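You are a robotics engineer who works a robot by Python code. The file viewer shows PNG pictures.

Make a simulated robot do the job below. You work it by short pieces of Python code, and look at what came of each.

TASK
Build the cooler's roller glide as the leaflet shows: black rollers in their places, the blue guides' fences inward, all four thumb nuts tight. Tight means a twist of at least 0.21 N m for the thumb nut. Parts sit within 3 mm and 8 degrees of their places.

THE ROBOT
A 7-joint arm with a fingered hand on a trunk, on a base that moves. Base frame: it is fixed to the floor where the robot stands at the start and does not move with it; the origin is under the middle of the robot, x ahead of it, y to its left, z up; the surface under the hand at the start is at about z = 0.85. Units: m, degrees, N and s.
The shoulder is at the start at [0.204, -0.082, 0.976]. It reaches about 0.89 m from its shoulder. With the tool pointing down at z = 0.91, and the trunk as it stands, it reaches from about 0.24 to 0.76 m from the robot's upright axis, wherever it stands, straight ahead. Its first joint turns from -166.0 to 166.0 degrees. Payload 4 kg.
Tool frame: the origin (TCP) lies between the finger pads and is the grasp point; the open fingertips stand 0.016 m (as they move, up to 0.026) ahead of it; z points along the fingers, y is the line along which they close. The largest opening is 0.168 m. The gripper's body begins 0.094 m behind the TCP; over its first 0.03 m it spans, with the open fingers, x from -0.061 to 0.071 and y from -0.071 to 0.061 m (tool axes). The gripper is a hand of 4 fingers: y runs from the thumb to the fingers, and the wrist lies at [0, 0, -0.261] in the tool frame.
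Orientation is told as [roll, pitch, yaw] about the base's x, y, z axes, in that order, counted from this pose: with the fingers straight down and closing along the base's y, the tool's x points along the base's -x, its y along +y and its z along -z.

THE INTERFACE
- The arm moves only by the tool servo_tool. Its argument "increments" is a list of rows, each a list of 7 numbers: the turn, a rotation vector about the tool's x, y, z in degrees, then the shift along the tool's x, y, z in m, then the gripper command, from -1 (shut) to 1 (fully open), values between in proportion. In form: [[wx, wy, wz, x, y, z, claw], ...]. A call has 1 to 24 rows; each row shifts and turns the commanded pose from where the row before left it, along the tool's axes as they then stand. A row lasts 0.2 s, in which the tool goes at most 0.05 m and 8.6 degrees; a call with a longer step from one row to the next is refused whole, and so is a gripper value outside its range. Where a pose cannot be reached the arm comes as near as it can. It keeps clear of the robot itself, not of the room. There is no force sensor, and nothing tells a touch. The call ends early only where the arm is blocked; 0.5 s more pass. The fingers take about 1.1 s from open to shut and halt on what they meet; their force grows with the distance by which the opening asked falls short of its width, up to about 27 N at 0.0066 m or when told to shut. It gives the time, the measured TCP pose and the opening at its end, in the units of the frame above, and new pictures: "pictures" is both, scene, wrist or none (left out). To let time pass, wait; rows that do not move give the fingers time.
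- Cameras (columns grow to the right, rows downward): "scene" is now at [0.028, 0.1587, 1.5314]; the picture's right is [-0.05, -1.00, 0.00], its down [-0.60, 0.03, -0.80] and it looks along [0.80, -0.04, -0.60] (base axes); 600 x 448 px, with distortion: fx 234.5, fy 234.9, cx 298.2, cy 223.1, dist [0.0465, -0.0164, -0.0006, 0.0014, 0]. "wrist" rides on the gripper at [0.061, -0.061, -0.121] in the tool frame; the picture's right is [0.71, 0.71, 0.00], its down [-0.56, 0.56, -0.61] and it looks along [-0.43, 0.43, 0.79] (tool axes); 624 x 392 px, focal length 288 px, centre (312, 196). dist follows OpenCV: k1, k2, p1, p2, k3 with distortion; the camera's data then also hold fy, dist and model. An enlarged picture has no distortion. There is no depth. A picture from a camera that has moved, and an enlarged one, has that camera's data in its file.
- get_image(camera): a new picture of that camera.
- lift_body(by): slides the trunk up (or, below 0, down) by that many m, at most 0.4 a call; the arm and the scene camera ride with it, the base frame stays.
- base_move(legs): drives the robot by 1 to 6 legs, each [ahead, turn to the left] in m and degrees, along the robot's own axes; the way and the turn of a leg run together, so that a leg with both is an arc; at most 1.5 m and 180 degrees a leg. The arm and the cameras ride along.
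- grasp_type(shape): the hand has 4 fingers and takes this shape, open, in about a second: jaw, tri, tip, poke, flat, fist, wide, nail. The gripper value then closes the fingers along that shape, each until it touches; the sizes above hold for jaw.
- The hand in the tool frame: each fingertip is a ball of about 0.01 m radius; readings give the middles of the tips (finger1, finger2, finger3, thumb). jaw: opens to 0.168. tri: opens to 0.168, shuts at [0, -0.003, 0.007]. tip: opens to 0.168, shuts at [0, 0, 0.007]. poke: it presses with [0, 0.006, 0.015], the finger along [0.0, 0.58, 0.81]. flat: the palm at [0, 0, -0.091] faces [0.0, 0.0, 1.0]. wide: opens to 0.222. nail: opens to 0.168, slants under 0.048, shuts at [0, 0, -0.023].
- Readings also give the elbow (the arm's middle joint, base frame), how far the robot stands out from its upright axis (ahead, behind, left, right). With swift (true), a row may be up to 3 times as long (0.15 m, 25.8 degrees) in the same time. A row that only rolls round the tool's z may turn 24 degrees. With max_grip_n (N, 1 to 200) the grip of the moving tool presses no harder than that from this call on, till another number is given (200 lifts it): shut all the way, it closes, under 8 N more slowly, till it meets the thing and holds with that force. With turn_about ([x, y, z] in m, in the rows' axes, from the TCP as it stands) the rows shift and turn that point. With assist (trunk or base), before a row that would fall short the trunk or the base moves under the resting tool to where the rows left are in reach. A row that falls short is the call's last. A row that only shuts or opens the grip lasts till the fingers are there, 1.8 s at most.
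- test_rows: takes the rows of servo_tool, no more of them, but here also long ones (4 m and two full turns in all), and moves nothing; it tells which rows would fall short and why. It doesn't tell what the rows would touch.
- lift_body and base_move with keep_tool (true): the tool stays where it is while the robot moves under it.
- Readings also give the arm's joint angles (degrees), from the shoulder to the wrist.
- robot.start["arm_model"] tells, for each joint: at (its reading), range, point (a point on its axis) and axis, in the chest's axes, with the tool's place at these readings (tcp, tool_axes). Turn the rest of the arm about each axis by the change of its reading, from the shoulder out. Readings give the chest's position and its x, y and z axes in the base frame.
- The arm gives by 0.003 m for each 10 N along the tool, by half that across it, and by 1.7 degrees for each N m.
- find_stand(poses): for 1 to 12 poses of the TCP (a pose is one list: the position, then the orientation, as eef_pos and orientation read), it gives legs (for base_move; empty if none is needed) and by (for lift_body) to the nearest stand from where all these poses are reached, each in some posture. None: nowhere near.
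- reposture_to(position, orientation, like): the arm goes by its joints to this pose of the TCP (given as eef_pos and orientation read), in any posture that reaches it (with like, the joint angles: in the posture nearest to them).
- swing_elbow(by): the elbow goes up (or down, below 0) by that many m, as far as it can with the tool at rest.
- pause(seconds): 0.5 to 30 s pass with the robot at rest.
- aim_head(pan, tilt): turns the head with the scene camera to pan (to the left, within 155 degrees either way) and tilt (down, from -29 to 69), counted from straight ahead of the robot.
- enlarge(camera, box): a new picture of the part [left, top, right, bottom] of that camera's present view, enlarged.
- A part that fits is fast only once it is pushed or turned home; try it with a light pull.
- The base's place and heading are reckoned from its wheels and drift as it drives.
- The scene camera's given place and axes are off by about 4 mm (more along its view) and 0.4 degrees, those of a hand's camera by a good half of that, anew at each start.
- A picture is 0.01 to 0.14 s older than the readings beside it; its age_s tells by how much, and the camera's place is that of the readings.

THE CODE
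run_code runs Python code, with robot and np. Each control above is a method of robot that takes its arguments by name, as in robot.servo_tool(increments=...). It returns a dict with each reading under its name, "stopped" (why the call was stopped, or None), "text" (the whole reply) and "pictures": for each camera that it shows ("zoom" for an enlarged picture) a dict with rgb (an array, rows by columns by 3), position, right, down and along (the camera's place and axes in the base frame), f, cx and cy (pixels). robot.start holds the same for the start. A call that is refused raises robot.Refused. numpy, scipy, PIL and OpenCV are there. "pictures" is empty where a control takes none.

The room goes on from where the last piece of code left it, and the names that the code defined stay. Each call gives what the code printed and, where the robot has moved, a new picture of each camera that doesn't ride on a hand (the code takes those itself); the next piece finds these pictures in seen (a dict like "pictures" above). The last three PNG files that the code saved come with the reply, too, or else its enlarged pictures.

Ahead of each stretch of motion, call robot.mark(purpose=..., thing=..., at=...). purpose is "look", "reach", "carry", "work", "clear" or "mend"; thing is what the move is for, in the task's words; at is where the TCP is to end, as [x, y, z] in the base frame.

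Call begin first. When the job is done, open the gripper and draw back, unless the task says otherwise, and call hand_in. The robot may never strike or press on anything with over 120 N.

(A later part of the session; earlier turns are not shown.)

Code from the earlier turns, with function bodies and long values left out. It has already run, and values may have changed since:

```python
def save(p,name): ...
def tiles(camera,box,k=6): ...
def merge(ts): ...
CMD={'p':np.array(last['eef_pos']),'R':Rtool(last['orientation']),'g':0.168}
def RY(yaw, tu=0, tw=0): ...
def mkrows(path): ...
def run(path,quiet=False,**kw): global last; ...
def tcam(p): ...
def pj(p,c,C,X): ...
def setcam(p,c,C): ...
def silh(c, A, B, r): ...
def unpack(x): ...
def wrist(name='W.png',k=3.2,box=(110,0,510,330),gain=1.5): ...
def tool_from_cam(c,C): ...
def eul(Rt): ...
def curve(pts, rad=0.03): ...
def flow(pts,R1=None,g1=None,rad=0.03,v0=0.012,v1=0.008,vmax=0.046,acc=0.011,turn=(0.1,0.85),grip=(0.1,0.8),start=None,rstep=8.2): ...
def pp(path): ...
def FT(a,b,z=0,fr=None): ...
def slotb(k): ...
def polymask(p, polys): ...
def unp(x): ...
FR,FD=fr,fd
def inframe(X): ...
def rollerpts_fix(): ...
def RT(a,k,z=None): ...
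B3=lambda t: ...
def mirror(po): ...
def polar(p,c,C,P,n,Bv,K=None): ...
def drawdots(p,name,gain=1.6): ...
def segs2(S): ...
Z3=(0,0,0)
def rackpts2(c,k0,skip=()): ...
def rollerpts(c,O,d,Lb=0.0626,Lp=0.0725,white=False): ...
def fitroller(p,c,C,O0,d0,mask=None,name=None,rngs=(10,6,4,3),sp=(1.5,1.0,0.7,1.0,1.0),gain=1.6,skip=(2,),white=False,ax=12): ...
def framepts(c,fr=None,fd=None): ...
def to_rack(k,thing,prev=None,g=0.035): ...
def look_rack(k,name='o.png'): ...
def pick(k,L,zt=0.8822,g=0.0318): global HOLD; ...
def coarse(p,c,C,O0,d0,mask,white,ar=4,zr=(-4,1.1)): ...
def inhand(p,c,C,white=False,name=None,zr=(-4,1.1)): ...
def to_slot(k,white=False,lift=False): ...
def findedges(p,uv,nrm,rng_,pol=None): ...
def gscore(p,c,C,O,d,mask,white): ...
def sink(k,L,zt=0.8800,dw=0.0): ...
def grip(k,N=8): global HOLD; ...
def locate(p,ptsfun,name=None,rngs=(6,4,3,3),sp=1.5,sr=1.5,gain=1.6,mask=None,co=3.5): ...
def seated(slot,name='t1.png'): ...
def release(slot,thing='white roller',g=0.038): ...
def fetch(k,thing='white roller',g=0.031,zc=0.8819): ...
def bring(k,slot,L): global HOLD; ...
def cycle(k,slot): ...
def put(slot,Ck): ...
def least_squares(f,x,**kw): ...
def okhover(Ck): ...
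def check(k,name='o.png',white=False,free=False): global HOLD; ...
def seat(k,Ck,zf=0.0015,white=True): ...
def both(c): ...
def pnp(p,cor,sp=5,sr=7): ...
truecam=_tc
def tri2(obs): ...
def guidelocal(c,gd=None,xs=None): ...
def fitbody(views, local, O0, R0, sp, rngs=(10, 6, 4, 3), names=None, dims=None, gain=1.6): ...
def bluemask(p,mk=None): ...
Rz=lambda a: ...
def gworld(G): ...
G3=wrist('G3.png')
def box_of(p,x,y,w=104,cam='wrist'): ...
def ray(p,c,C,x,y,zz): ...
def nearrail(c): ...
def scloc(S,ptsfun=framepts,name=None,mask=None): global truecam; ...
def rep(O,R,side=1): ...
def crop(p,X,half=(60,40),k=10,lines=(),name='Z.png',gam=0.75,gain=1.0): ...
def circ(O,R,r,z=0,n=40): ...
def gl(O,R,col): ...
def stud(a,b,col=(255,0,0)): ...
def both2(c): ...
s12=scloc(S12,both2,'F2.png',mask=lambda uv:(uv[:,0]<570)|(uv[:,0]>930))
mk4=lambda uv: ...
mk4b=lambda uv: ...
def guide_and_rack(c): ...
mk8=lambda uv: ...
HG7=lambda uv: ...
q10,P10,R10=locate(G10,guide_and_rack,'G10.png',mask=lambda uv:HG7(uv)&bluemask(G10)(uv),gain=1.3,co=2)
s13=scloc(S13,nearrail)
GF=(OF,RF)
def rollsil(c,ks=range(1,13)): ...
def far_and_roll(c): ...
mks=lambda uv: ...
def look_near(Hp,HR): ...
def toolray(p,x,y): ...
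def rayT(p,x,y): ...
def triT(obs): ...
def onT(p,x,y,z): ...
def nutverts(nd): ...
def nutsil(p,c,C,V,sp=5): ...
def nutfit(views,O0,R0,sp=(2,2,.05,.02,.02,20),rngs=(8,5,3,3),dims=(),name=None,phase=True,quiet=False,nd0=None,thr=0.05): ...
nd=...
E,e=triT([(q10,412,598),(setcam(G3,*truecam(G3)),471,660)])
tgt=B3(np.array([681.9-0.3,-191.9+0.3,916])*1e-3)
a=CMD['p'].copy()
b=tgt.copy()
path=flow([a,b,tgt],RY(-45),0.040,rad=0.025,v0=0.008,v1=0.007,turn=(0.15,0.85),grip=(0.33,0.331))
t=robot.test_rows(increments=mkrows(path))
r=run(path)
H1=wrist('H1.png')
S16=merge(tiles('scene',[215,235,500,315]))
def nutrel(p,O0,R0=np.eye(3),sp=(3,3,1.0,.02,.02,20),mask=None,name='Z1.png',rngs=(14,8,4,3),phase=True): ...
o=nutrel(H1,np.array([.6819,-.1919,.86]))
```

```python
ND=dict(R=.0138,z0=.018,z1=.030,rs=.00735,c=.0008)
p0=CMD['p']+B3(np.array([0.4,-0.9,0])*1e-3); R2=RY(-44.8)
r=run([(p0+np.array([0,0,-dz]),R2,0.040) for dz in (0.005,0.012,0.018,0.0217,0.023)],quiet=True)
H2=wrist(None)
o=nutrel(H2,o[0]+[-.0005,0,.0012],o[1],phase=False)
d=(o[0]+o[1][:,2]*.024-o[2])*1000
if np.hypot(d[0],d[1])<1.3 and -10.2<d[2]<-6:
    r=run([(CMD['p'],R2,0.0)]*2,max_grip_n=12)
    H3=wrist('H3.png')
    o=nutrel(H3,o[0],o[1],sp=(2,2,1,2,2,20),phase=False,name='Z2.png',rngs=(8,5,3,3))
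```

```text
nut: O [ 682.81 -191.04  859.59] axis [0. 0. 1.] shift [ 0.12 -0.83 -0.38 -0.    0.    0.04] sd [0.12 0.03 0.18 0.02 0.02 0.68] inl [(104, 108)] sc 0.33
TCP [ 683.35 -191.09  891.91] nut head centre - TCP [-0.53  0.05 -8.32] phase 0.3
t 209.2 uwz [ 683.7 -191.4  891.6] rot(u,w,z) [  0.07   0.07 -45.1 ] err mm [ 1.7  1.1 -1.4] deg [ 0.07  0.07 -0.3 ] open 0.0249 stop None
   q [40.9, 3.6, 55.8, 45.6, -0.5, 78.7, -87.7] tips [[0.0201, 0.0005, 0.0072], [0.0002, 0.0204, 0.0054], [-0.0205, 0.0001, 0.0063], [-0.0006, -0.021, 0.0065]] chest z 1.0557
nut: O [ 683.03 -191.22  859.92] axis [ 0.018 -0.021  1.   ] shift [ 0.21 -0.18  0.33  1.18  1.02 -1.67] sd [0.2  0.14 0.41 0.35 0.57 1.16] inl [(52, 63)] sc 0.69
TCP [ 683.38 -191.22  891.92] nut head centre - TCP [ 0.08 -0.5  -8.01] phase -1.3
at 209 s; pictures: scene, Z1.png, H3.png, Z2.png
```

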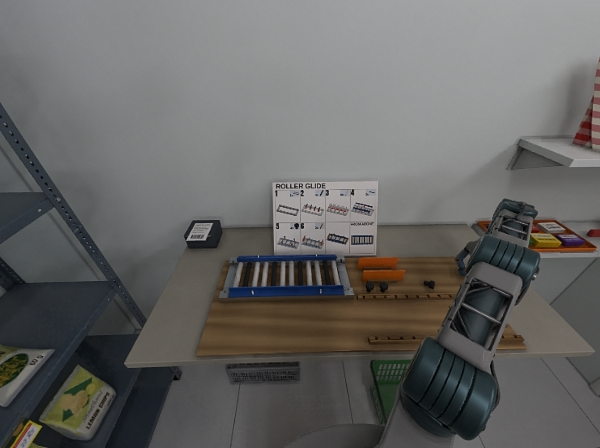

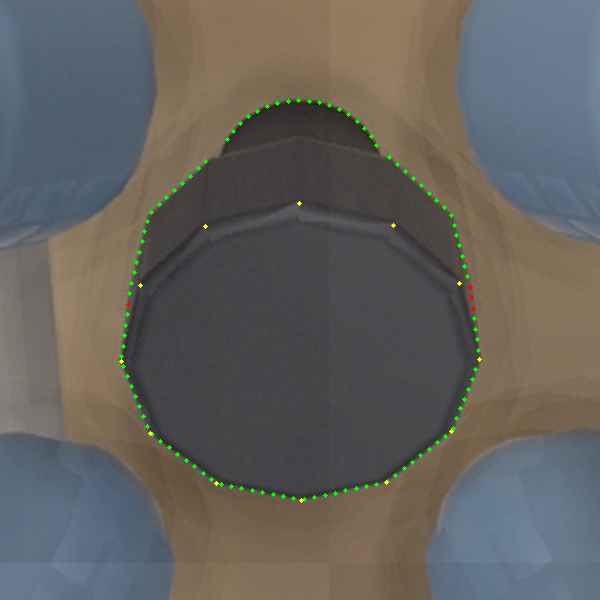

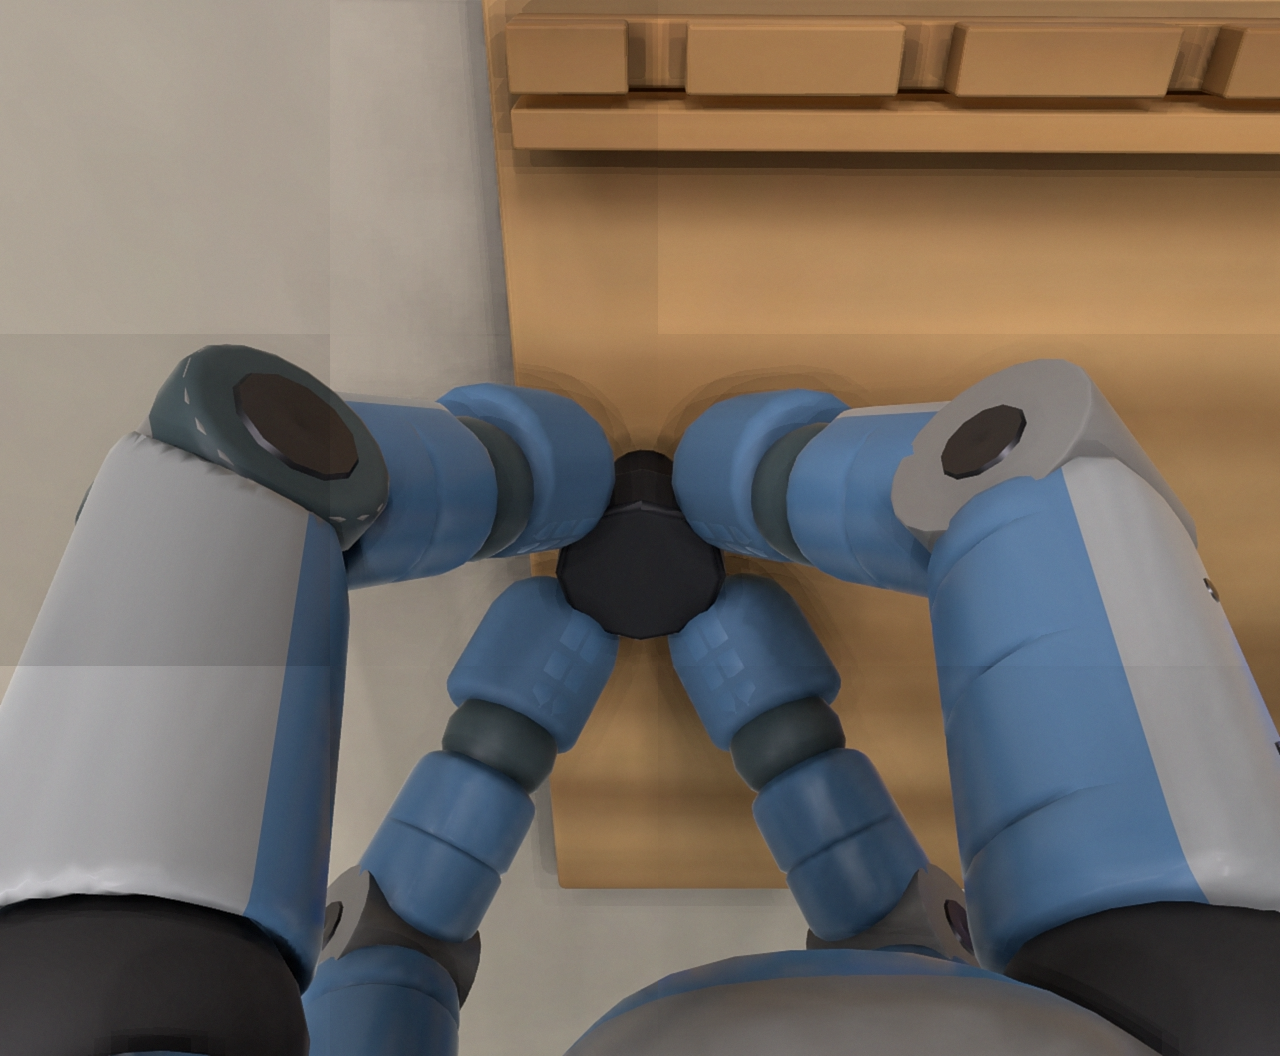

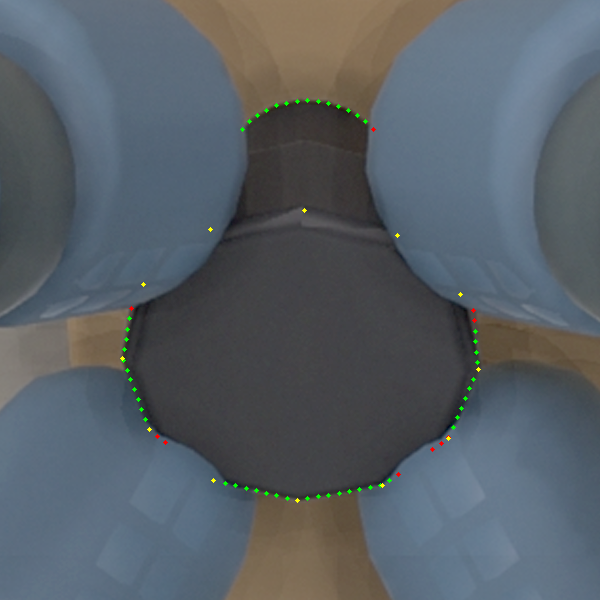

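```python
SA=.0826; SZ=.0188
def studT(sa,sb,z=SZ): return FT(sa*SA,sb*.1121,z)
NH=(o[3].T@(o[0]-o[2]),o[3].T@o[1]); print('nut in hand',np.round(NH[0]*1000,2),np.round(NH[1][:,2],3))
Pd=studT(1,1)+[0,0,.006+.032]
tgt=B3(Pd-np.array([3.4,1.0,-1.5])*1e-3)
robot.mark(purpose='carry',thing='thumb nut',at=[float(x) for x in B3(studT(1,1)+[0,0,.029])])
a=CMD['p'].copy(); a[2]=0.975; b=tgt.copy(); b[2]=0.975
path=flow([a,b,tgt],RY(45),0.0,rad=0.025,v0=0.007,v1=0.007,vmax=0.049,acc=0.013,turn=(0.15,0.85))
pp(path)
t=robot.test_rows(increments=mkrows(path[:24])); print(t['text'])
```

```text
nut in hand [ 0.22 -0.29 32.  ] [-0.026 -0.001 -1.   ]
22 rows
[[ 682.  682.  682.  688.  694.  701.  708.  714.  721.  727.  734.  740.  747.  754.  760.  767.  773.  779.  784.  787.  787.  787.]
 [-193. -193. -191. -151. -104.  -56.   -9.   39.   86.  134.  181.  229.  276.  324.  371.  419.  466.  507.  540.  562.  567.  567.]
 [ 903.  926.  961.  975.  975.  975.  975.  975.  975.  975.  975.  975.  975.  975.  975.  975.  975.  975.  975.  967.  952.  945.]]
every row is in reach
fingertips at the last pose, as now bent (base frame): [[0.852, 0.425, 0.937], [0.856, 0.453, 0.938], [0.885, 0.449, 0.938], [0.88, 0.42, 0.938]]
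at 209 s; pictures: scene
```

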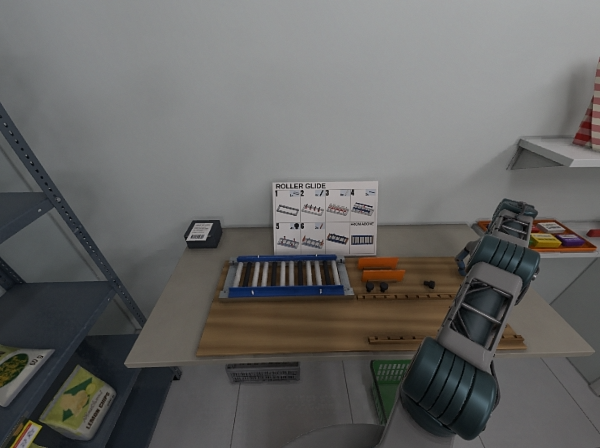

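```python
r=run(path,max_grip_n=12)
H4=wrist('H4.png',box=(0,0,624,330),gain=1.3)
S17=merge(tiles('scene',[215,205,385,305])); save(S17,'S17.png')
s17=setcam(S17,*tcam(s13))
crop(s17,studT(1,1)+[0,0,.015],half=(60,50),k=9,lines=stud(SA,.1121),name='Z.png');
```

```text
t 214.2 uwz [788.9 567.7 943.6] rot(u,w,z) [-0.  0. 45.] err mm [ 1.6  1.  -1.3] deg [0. 0. 0.] open 0.0256 stop None
   q [-22.3, -2.5, 52.1, 42.1, -1.0, 85.8, -108.0] tips [[0.0194, 0.0001, 0.006], [0.0005, 0.0192, 0.0059], [-0.0203, 0.0, 0.0065], [-0.0003, -0.0206, 0.0043]] chest z 1.0558
at 214 s; pictures: scene, H4.png, S17.png, Z.png
```

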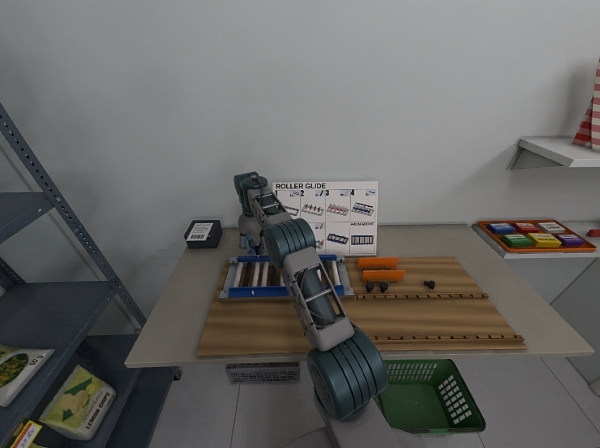

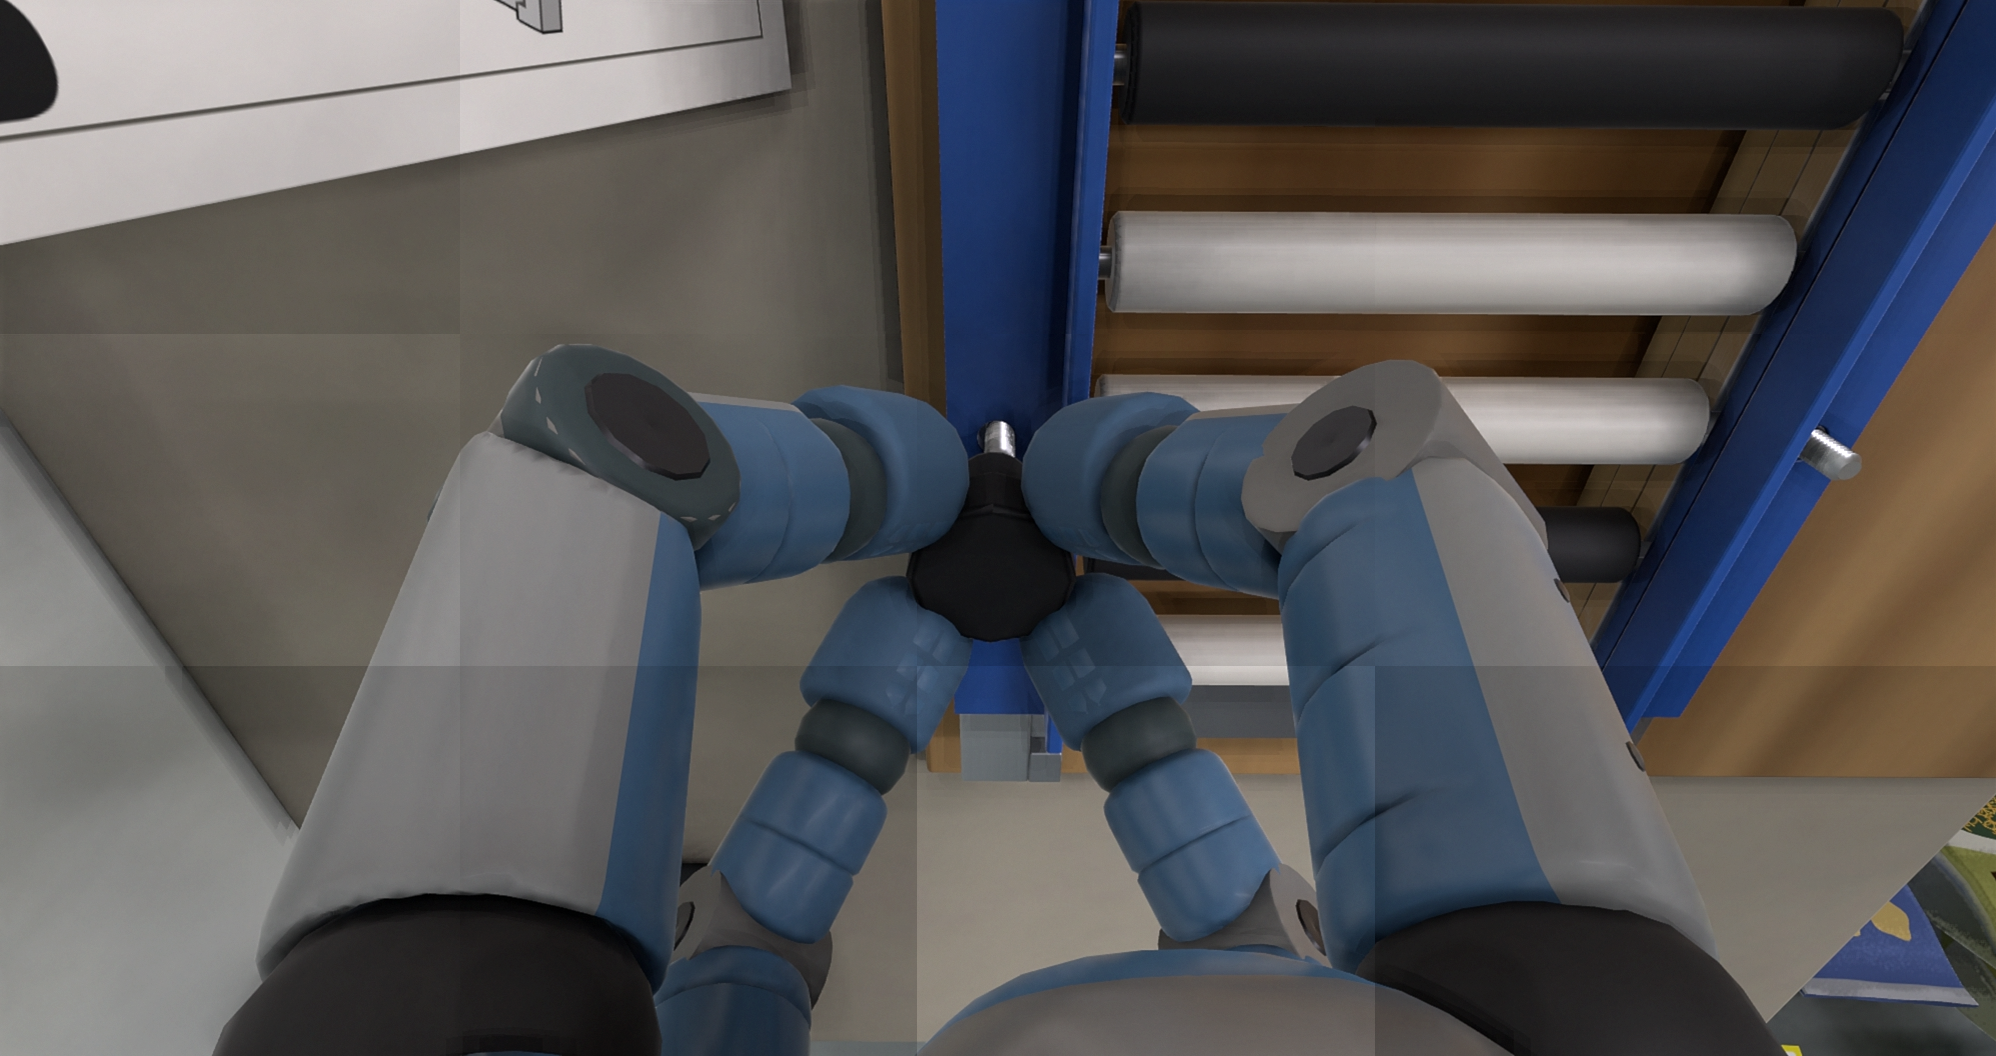

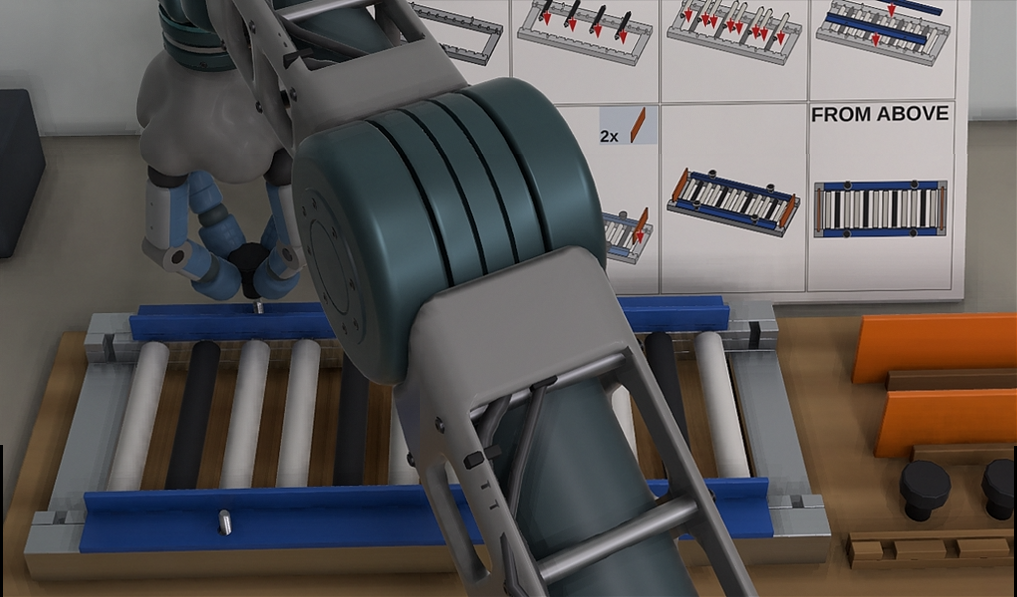

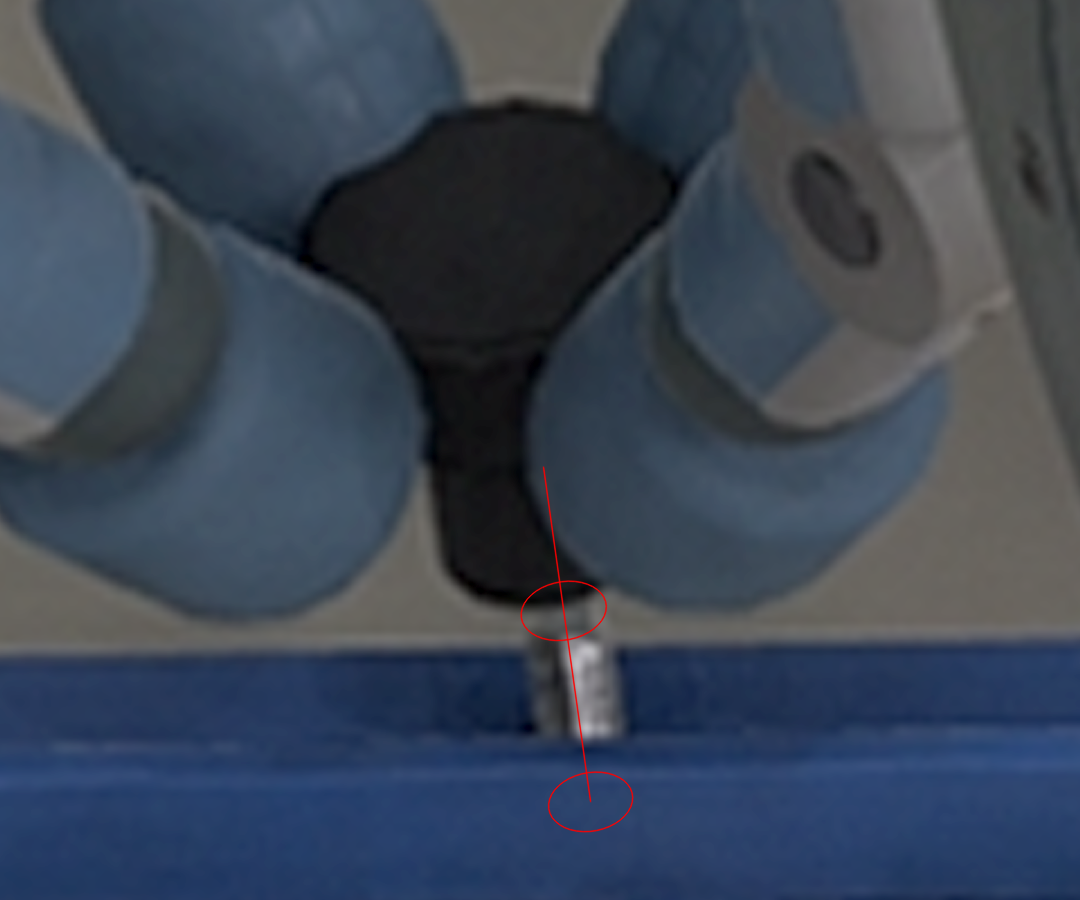

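```python
HNUT=[(190,1300),(190,1056),(245,940),(415,500),(515,335),(600,325),(700,375),(940,372),(965,450),(1035,450),(1060,380),(1300,380),(1380,345),(1445,355),(1565,540),(1735,950),(1810,1056),(1810,1300)]
HNUT=[(x-352,y) for x,y in HNUT]
def studpts(c,which=((1,1),(1,-1),(-1,1),(-1,-1))):
    P=[];D=[]
    for sa,sb in which:
        for A,B in silh(c,studT(sa,sb,.0065),studT(sa,sb,.0165),.00295):
            for s in np.linspace(0,1,7): P.append(A+(B-A)*s); D.append([0,0,1.])
    return np.array(P),np.array(D),np.ones(len(P),int)
def cat(*L): return tuple(np.concatenate([x[i] for x in L]) for i in range(3))
def roll2(c):
    P,D,K=rollsil(c); j=np.abs(P[:,0]-FR[0])<.05; return P[j],D[j],K[j]
mkN=polymask(H4,[HNUT])
h4,P,R=locate(H4,lambda c:cat(roll2(c),studpts(c)),'F.png',mask=mkN,gain=1.2,co=2.5)
s16=scloc(S16,lambda c:cat(roll2(c),studpts(c),rackpts2(c,5)[:3]),mask=lambda uv:uv[:,0]<1400)
bm=lambda p,m=None:bluemask(p,m)
GF=fitbody([(h4,bm(h4,lambda uv:mkN(uv)&(uv[:,0]<1150))),(s16,bm(s16,lambda uv:uv[:,1]<200))],guidelocal,GF[0],GF[1],[.6,.6,.2,.03,.03,.2],rngs=(5,3,3)); rep(*GF)
GN=fitbody([(h4,bm(h4,lambda uv:mkN(uv)&(uv[:,0]>1400))),(s16,bm(s16,lambda uv:uv[:,1]>250))],guidelocal,FT(-.0833,.0005,0),Rz(179.7),[.6,.6,.2,.03,.03,.2],rngs=(6,4,3,3)); rep(*GN,-1)
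```

```text
locate: corr [ 1.38 -1.53 -3.24 -0.47 -0.46 -0.08] inl 34 / 39  TCP [791.11 568.6  940.69] rot [ 0.09 -0.05 45.  ]  -cmd [ 3.8   1.89 -4.18]
locate: corr [ 0.19  0.06 -0.43 -0.8   0.45  0.28] inl 291 / 324  TCP [ 256.97  430.45 1456.56] rot [-130.73  -87.67    4.27]  -cmd [-530.34 -136.26  511.68]
fit: shift [-0.34 -0.41 -0.39 -0.01  0.    0.05] sd [0.07 0.17 0.09 0.03 0.03 0.04] inl [(25, 32), (256, 270)]
hole [ 82.96 112.49  -0.14]
hole [  82.68 -111.91   -0.15]
rot [ 0.    0.01 -0.07]
fit: shift [ 0.43  0.21 -0.94 -0.07 -0.    0.  ] sd [0.05 0.13 0.06 0.02 0.03 0.03] inl [(57, 87), (207, 210)]
hole [ -82.86 -111.49   -0.8 ]
hole [-82.88 112.91  -1.08]
rot [-0.07 -0.    0.  ]
at 214 s; pictures: F.png
```

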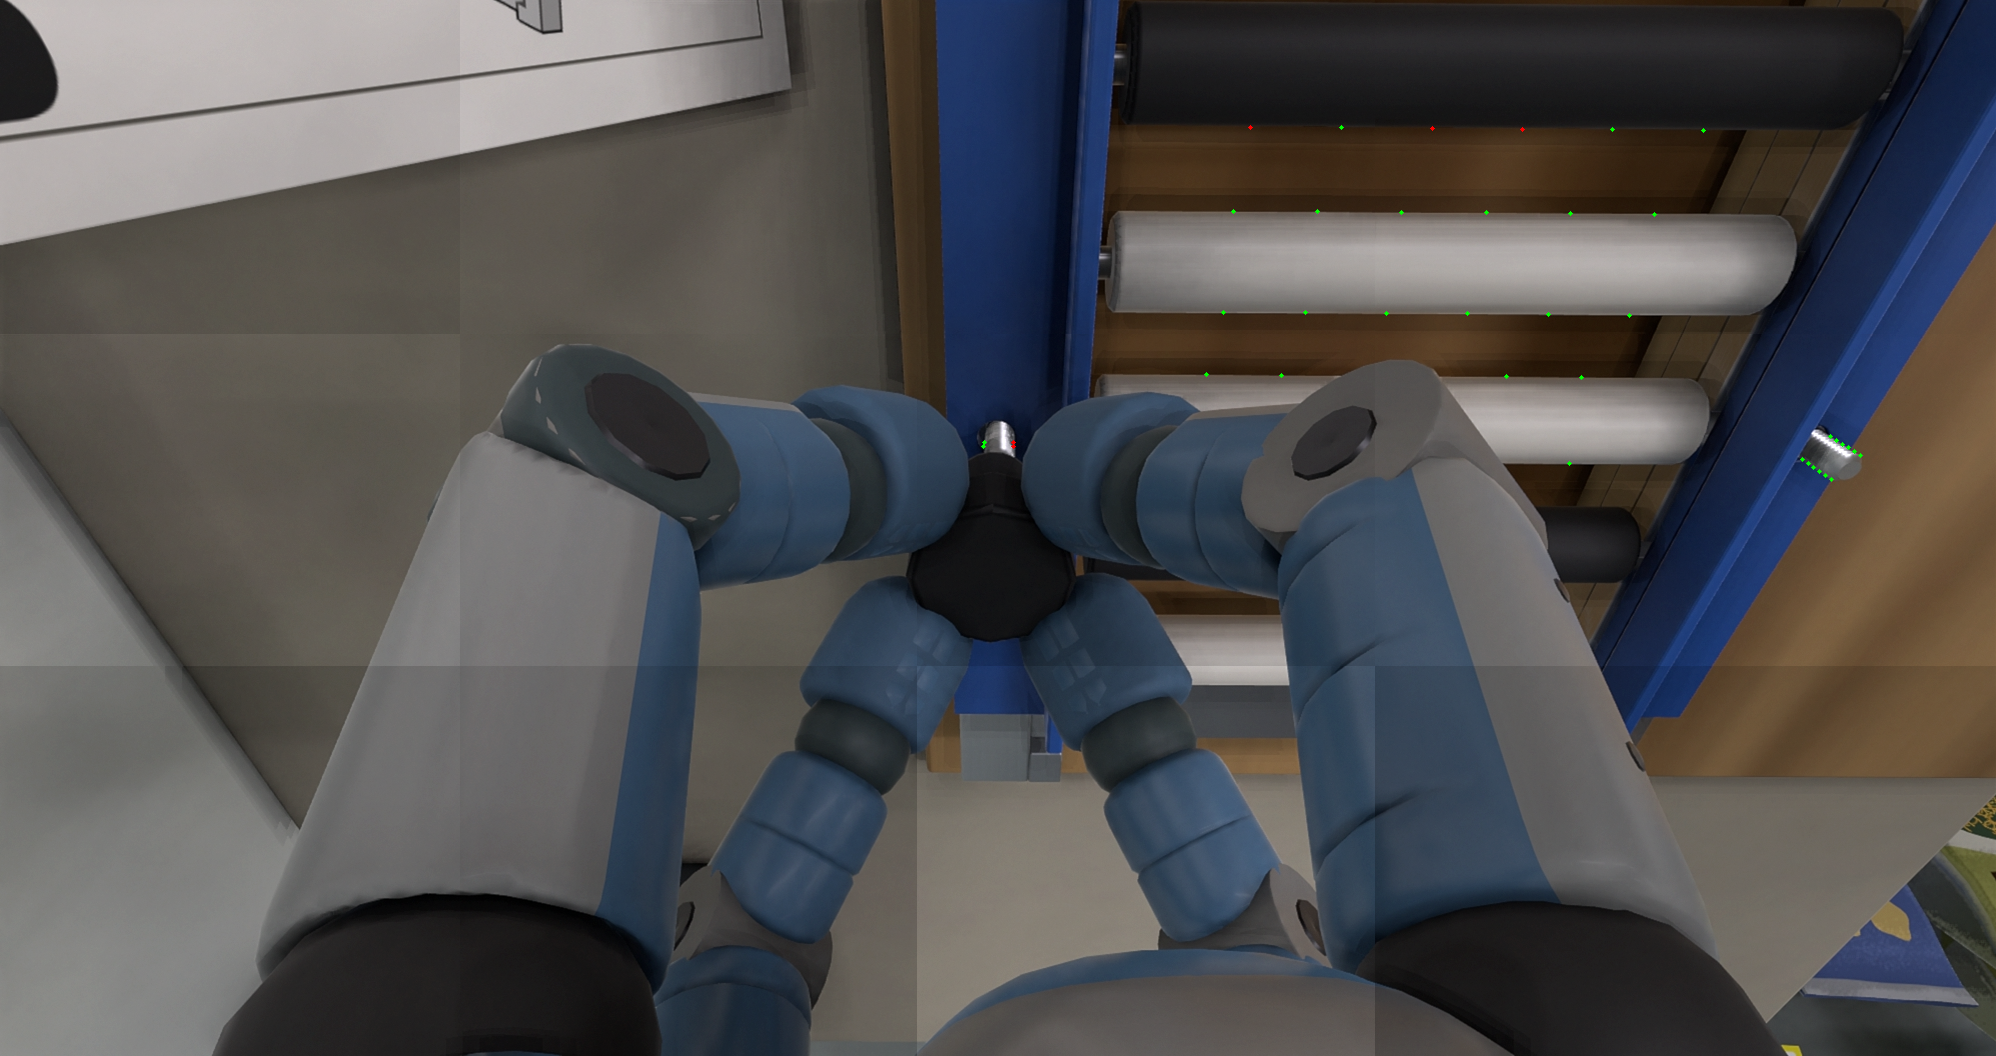

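```python
def railends(c):
    S=[]
    for sa in (1,-1):
        for sb in (1,-1):
            if sb*(c[1]-FR[1])<0.2221: S.append((FT(sa*.076,sb*.2221),FT(sa*.090,sb*.2221),5,0,Z3))
            S.append((FT(sa*.0924,sb*.200),FT(sa*.0924,sb*.219),5,0,Z3))
    return segs2(S)[:3]
GN=(FT(-.0833,.0006,0),Rz(179.7)); GF=(FT(.0828,.0005,0),Rz(-.38))
HNUT2=[(x-352,y) for x,y in [(190,1300),(190,1056),(245,940),(415,500),(515,335),(600,325),(700,375),(940,372),(975,452),(975,650),(930,770),(900,830),(860,1000),(1130,1000),(1100,830),(1070,770),(1022,650),(1022,452),(1060,380),(1300,380),(1380,345),(1445,355),(1565,540),(1735,950),(1810,1056),(1810,1300)]]
HNUT3=[(x-352,y) for x,y in [(960,452),(1040,452),(1040,650),(960,650)]]
mkN=polymask(H4,[HNUT2,HNUT3])
for nm,fn_ in (('near stud too',lambda c:cat(roll2(c),studpts(c),railends(c),gworld(GF)(c))),('own side',lambda c:cat(roll2(c),studpts(c,((1,1),)),railends(c),gworld(GF)(c))),('all',lambda c:cat(roll2(c),studpts(c),railends(c),gworld(GF)(c),gworld(GN)(c)))):
    h4,P,R=locate(H4,fn_,'F.png' if nm=='all' else None,mask=mkN,gain=1.2,co=2.5)
```

```text
locate: corr [ 1.27 -1.75 -1.69  0.39 -1.02 -0.16] inl 61 / 83  TCP [791.07 568.49 942.32] rot [ 0.14 -0.08 44.99]  -cmd [ 3.76  1.78 -2.55]
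locate: corr [ 1.4  -2.25 -1.04  0.53 -0.28  0.34] inl 49 / 76  TCP [791.07 568.01 942.98] rot [ 0.15 -0.04 45.02]  -cmd [ 3.77  1.3  -1.9 ]
locate: corr [ 1.3  -1.86 -1.75  1.35 -0.9   0.  ] inl 121 / 172  TCP [791.08 568.49 942.34] rot [ 0.19 -0.08 45.  ]  -cmd [ 3.77  1.78 -2.54]
at 214 s; pictures: F.png
```

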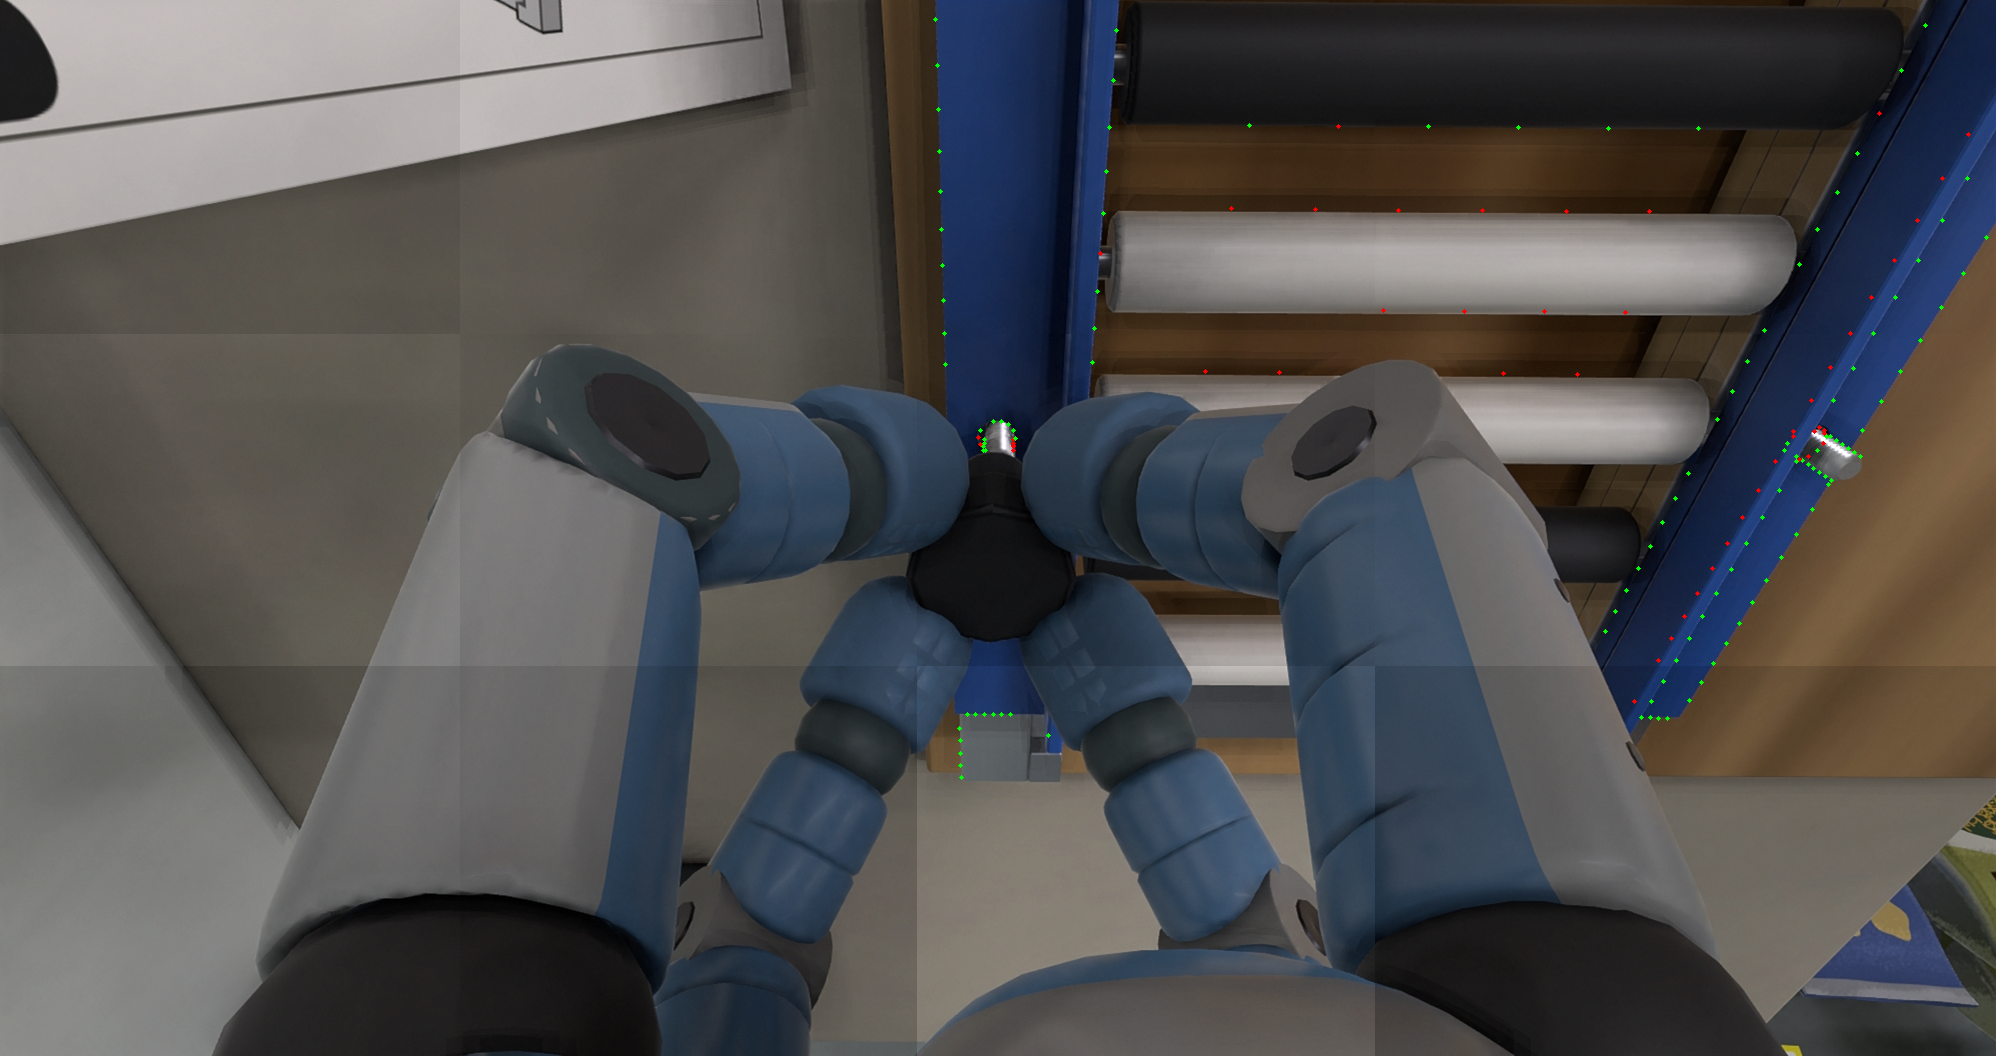

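```python
def fingmask(p,P,R,r=.0205,rad=.0112):
    c,C=tcam(p); cs=[]
    for d in ((1,0),(0,1),(-1,0),(0,-1)):
        for t in np.linspace(0,1,8):
            X=P+R@np.array([d[0]*(r+t*.034),d[1]*(r+t*.034),.006-t*.047]); cs.append((pj(p,c,C,X),p['f']*rad/((X-c)@C[:,2])))
    def mk(uv): return np.all([np.linalg.norm(uv-a,axis=1)>b for a,b in cs],axis=0)
    return mk
s17=setcam(S17,*tcam(s16))
On,Rn=nutfit([(h4,fingmask(h4,P,R,rad=.0098)),(s17,fingmask(s17,P,R,rad=.0098))],P+R@NH[0],R@NH[1],sp=(1,1,1,2,2,5),phase=False,rngs=(6,4,3,3),name='Z1.png',thr=0.04)
print('stem end - stud top',np.round((On-studT(1,1))*1000,2),' in hand',np.round(R.T@(On-P)*1000,2))
crop(h4,studT(1,1),half=(70,70),k=6,lines=stud(SA,.1121),name='Z2.png');
```

```text
nut: O [791.35 568.47 911.07] axis [0.018 0.002 1.   ] shift [ 0.18  0.23  0.73  0.71  0.01 -0.78] sd [0.21 0.16 0.25 0.48 0.56 2.29] inl [(28, 34), (16, 16)] sc 0.52
stem end - stud top [0.64 0.76 5.69]  in hand [-0.07 -0.25 31.27]
at 214 s; pictures: Z1.png, Z2.png
```

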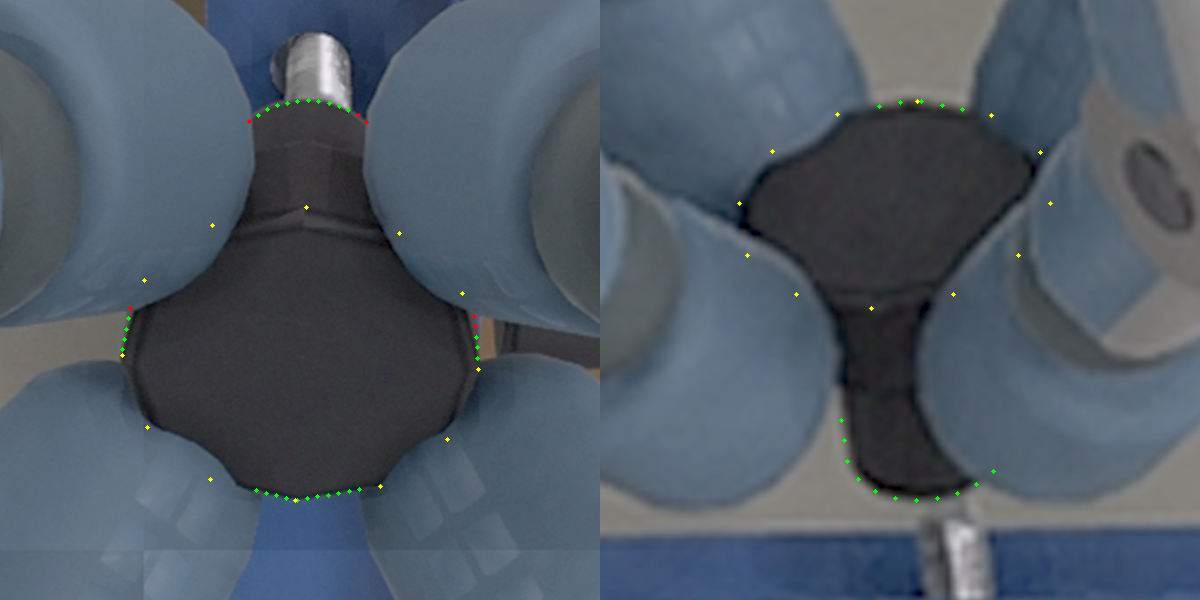

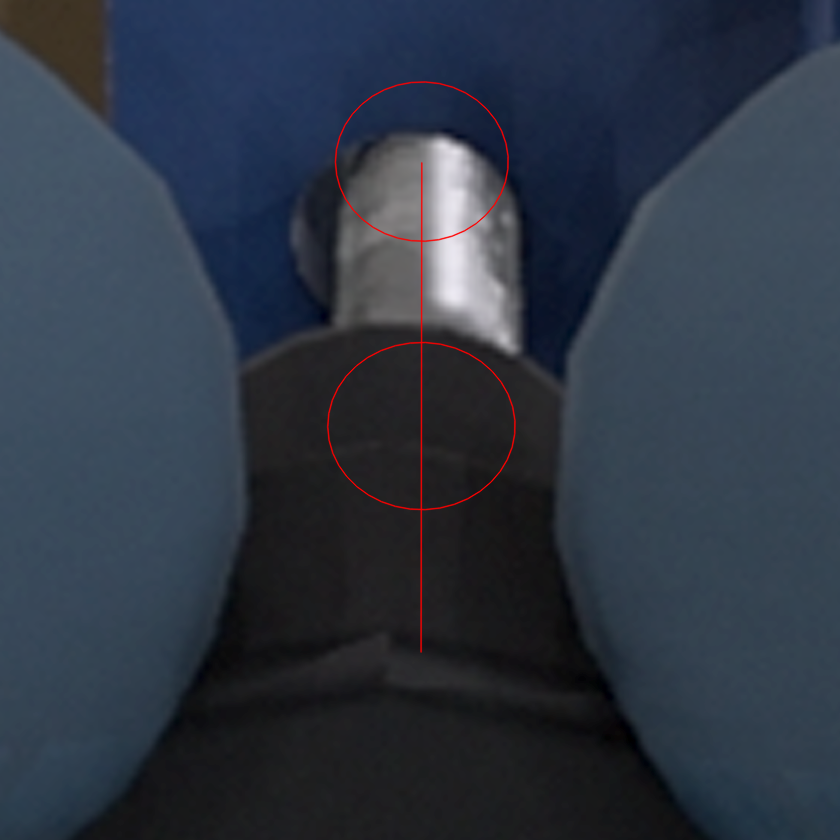

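```python
def allpts(c): return cat(roll2(c),studpts(c),railends(c),gworld(GF)(c),gworld(GN)(c))
def look_nut(sa,sb,NH,name='Z1.png',scene=True,r=.0205,full=None,sp=(1,1,1.5,2,2,5),rngs=(6,4,3,3),phase=False):
    G=wrist(full,box=(0,0,624,330),gain=1.3)
    q,P,R=locate(G,allpts,None,mask=mkN,co=2.5)
    views=[(q,fingmask(q,P,R,r=r,rad=.0098))]
    if scene:
        u_=pj(S17,*tcam(s16),studT(sa,sb)+[0,0,.012]); x=298.2+(u_[0]-S17['cx'])*234.5/S17['f']; y=223.1+(u_[1]-S17['cy'])*234.9/S17['f']
        S=robot.enlarge(camera='scene',box=[float(x-50),float(y-37.33),float(x+50),float(y+37.33)])['pictures']['zoom']; s=setcam(S,*tcam(s16))
        views.append((s,fingmask(s,P,R,r=r,rad=.0098)))
    O0,R0=(P+R@NH[0],R@NH[1]) if len(NH)==2 else NH[:2]
    On,Rn=nutfit(views,O0,R0,sp=sp,phase=phase,rngs=rngs,name=name,thr=0.04)
    print('stem end - stud top',np.round((On-studT(sa,sb))*1000,2),' in hand',np.round(R.T@(On-P)*1000,2),'phase',round(np.degrees(np.arctan2(Rn[1,0],Rn[0,0])),1))
    return On,Rn,P,R,q
NH=(R.T@(On-P),R.T@Rn)
p0=CMD['p']+B3(np.array([-0.7,-0.6,0])*1e-3); R2=CMD['R']
r=run([(p0+np.array([0,0,-dz]),R2,0.0) for dz in (0.001,0.003,0.005,0.007,0.0085,0.0095)],max_grip_n=12)
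o=look_nut(1,1,NH)
```

```text
t 215.8 uwz [787.8 567.6 933.7] rot(u,w,z) [-0.  0. 45.] err mm [ 1.2  1.5 -1.7] deg [0. 0. 0.] open 0.0247 stop None
   q [-22.0, -3.0, 51.1, 45.6, -0.3, 83.2, -108.6] tips [[0.0207, 0.0001, 0.0061], [0.0002, 0.0197, 0.0059], [-0.0206, 0.0002, 0.0061], [0.0004, -0.0215, 0.006]] chest z 1.0558
locate: corr [ 1.92 -0.97 -1.44  1.04 -1.06 -0.11] inl 114 / 154  TCP [789.97 566.75 933.45] rot [ 0.13 -0.15 45.03]  -cmd [ 3.37  0.64 -1.92]
nut: O [790.77 567.14 901.9 ] axis [ 0.002 -0.02   1.   ] shift [ 0.49  0.45 -0.29  1.37 -0.84  0.9 ] sd [0.16 0.15 0.25 0.45 0.44 2.19] inl [(33, 36), (13, 15)] sc 0.49
stem end - stud top [ 0.07 -0.57 -3.48]  in hand [-0.73 -0.28 31.56] phase 88.9
at 216 s; pictures: scene, Z1.png
```

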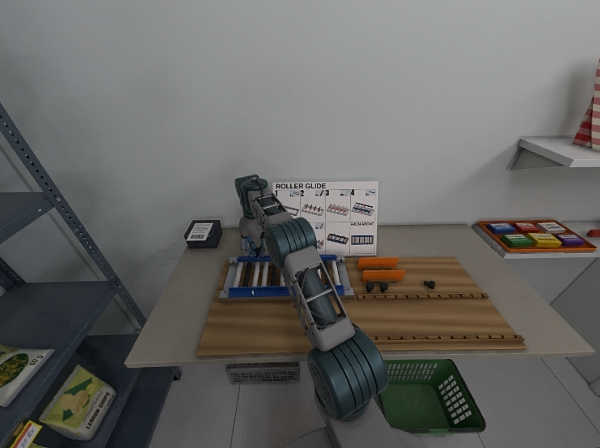

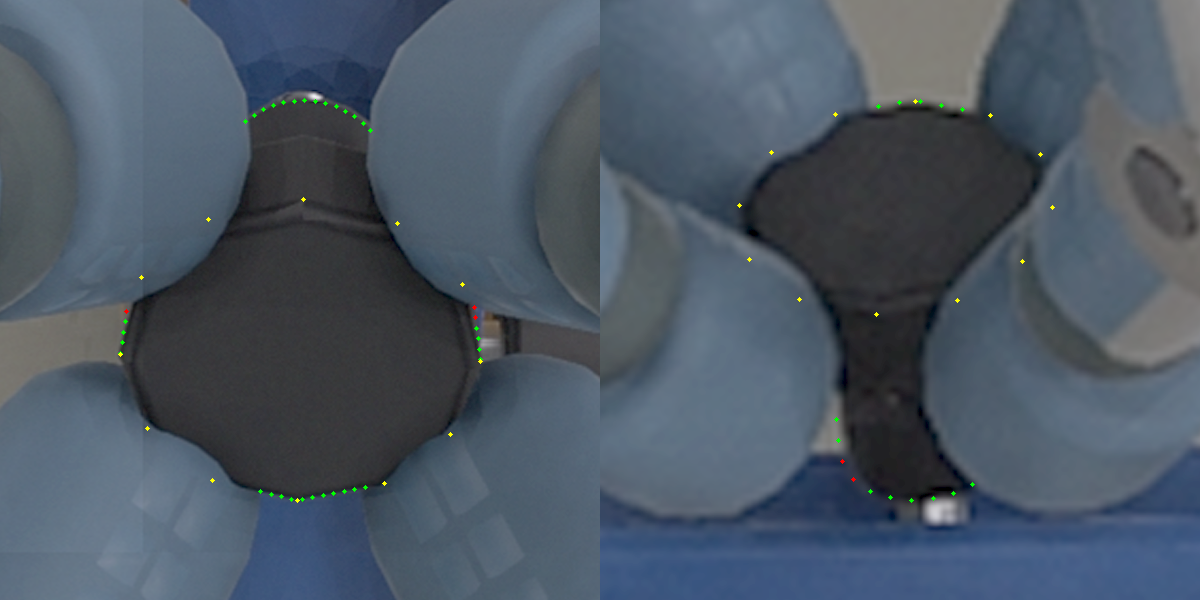

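```python
NH=(o[3].T@(o[0]-o[2]),o[3].T@o[1])
p0=CMD['p']+B3(np.array([0.2,0.4,0])*1e-3)
r=run([(p0+np.array([0,0,-dz]),R2,0.0) for dz in (0.0015,0.003,0.004)],max_grip_n=12)
o=look_nut(1,1,NH)
```

```text
t 216.9 uwz [788.3 567.6 929.6] rot(u,w,z) [-0.  0. 45.] err mm [ 1.5  1.1 -1.8] deg [0. 0. 0.] open 0.0247 stop None
   q [-22.0, -3.1, 51.4, 45.9, -0.2, 82.6, -108.6] tips [[0.0187, -0.0003, 0.0066], [0.0002, 0.0197, 0.0059], [-0.0206, 0.0002, 0.0061], [0.0004, -0.0215, 0.006]] chest z 1.0558
locate: corr [ 1.91 -1.87  0.42 -0.59  0.72 -1.16] inl 46 / 83  TCP [790.1  566.24 931.54] rot [ 0.15 -0.05 45.03]  -cmd [ 3.29 -0.27  0.16]
nut: O [790.7  567.23 898.76] axis [0.014 0.001 1.   ] shift [-0.14  0.59 -1.22 -1.23  0.56  0.35] sd [0.15 0.16 0.31 0.51 0.41 1.5 ] inl [(33, 35), (9, 14)] sc 0.56
stem end - stud top [-0.   -0.48 -6.61]  in hand [-1.05  0.24 32.78] phase 89.2
at 217 s; pictures: scene, Z1.png
```

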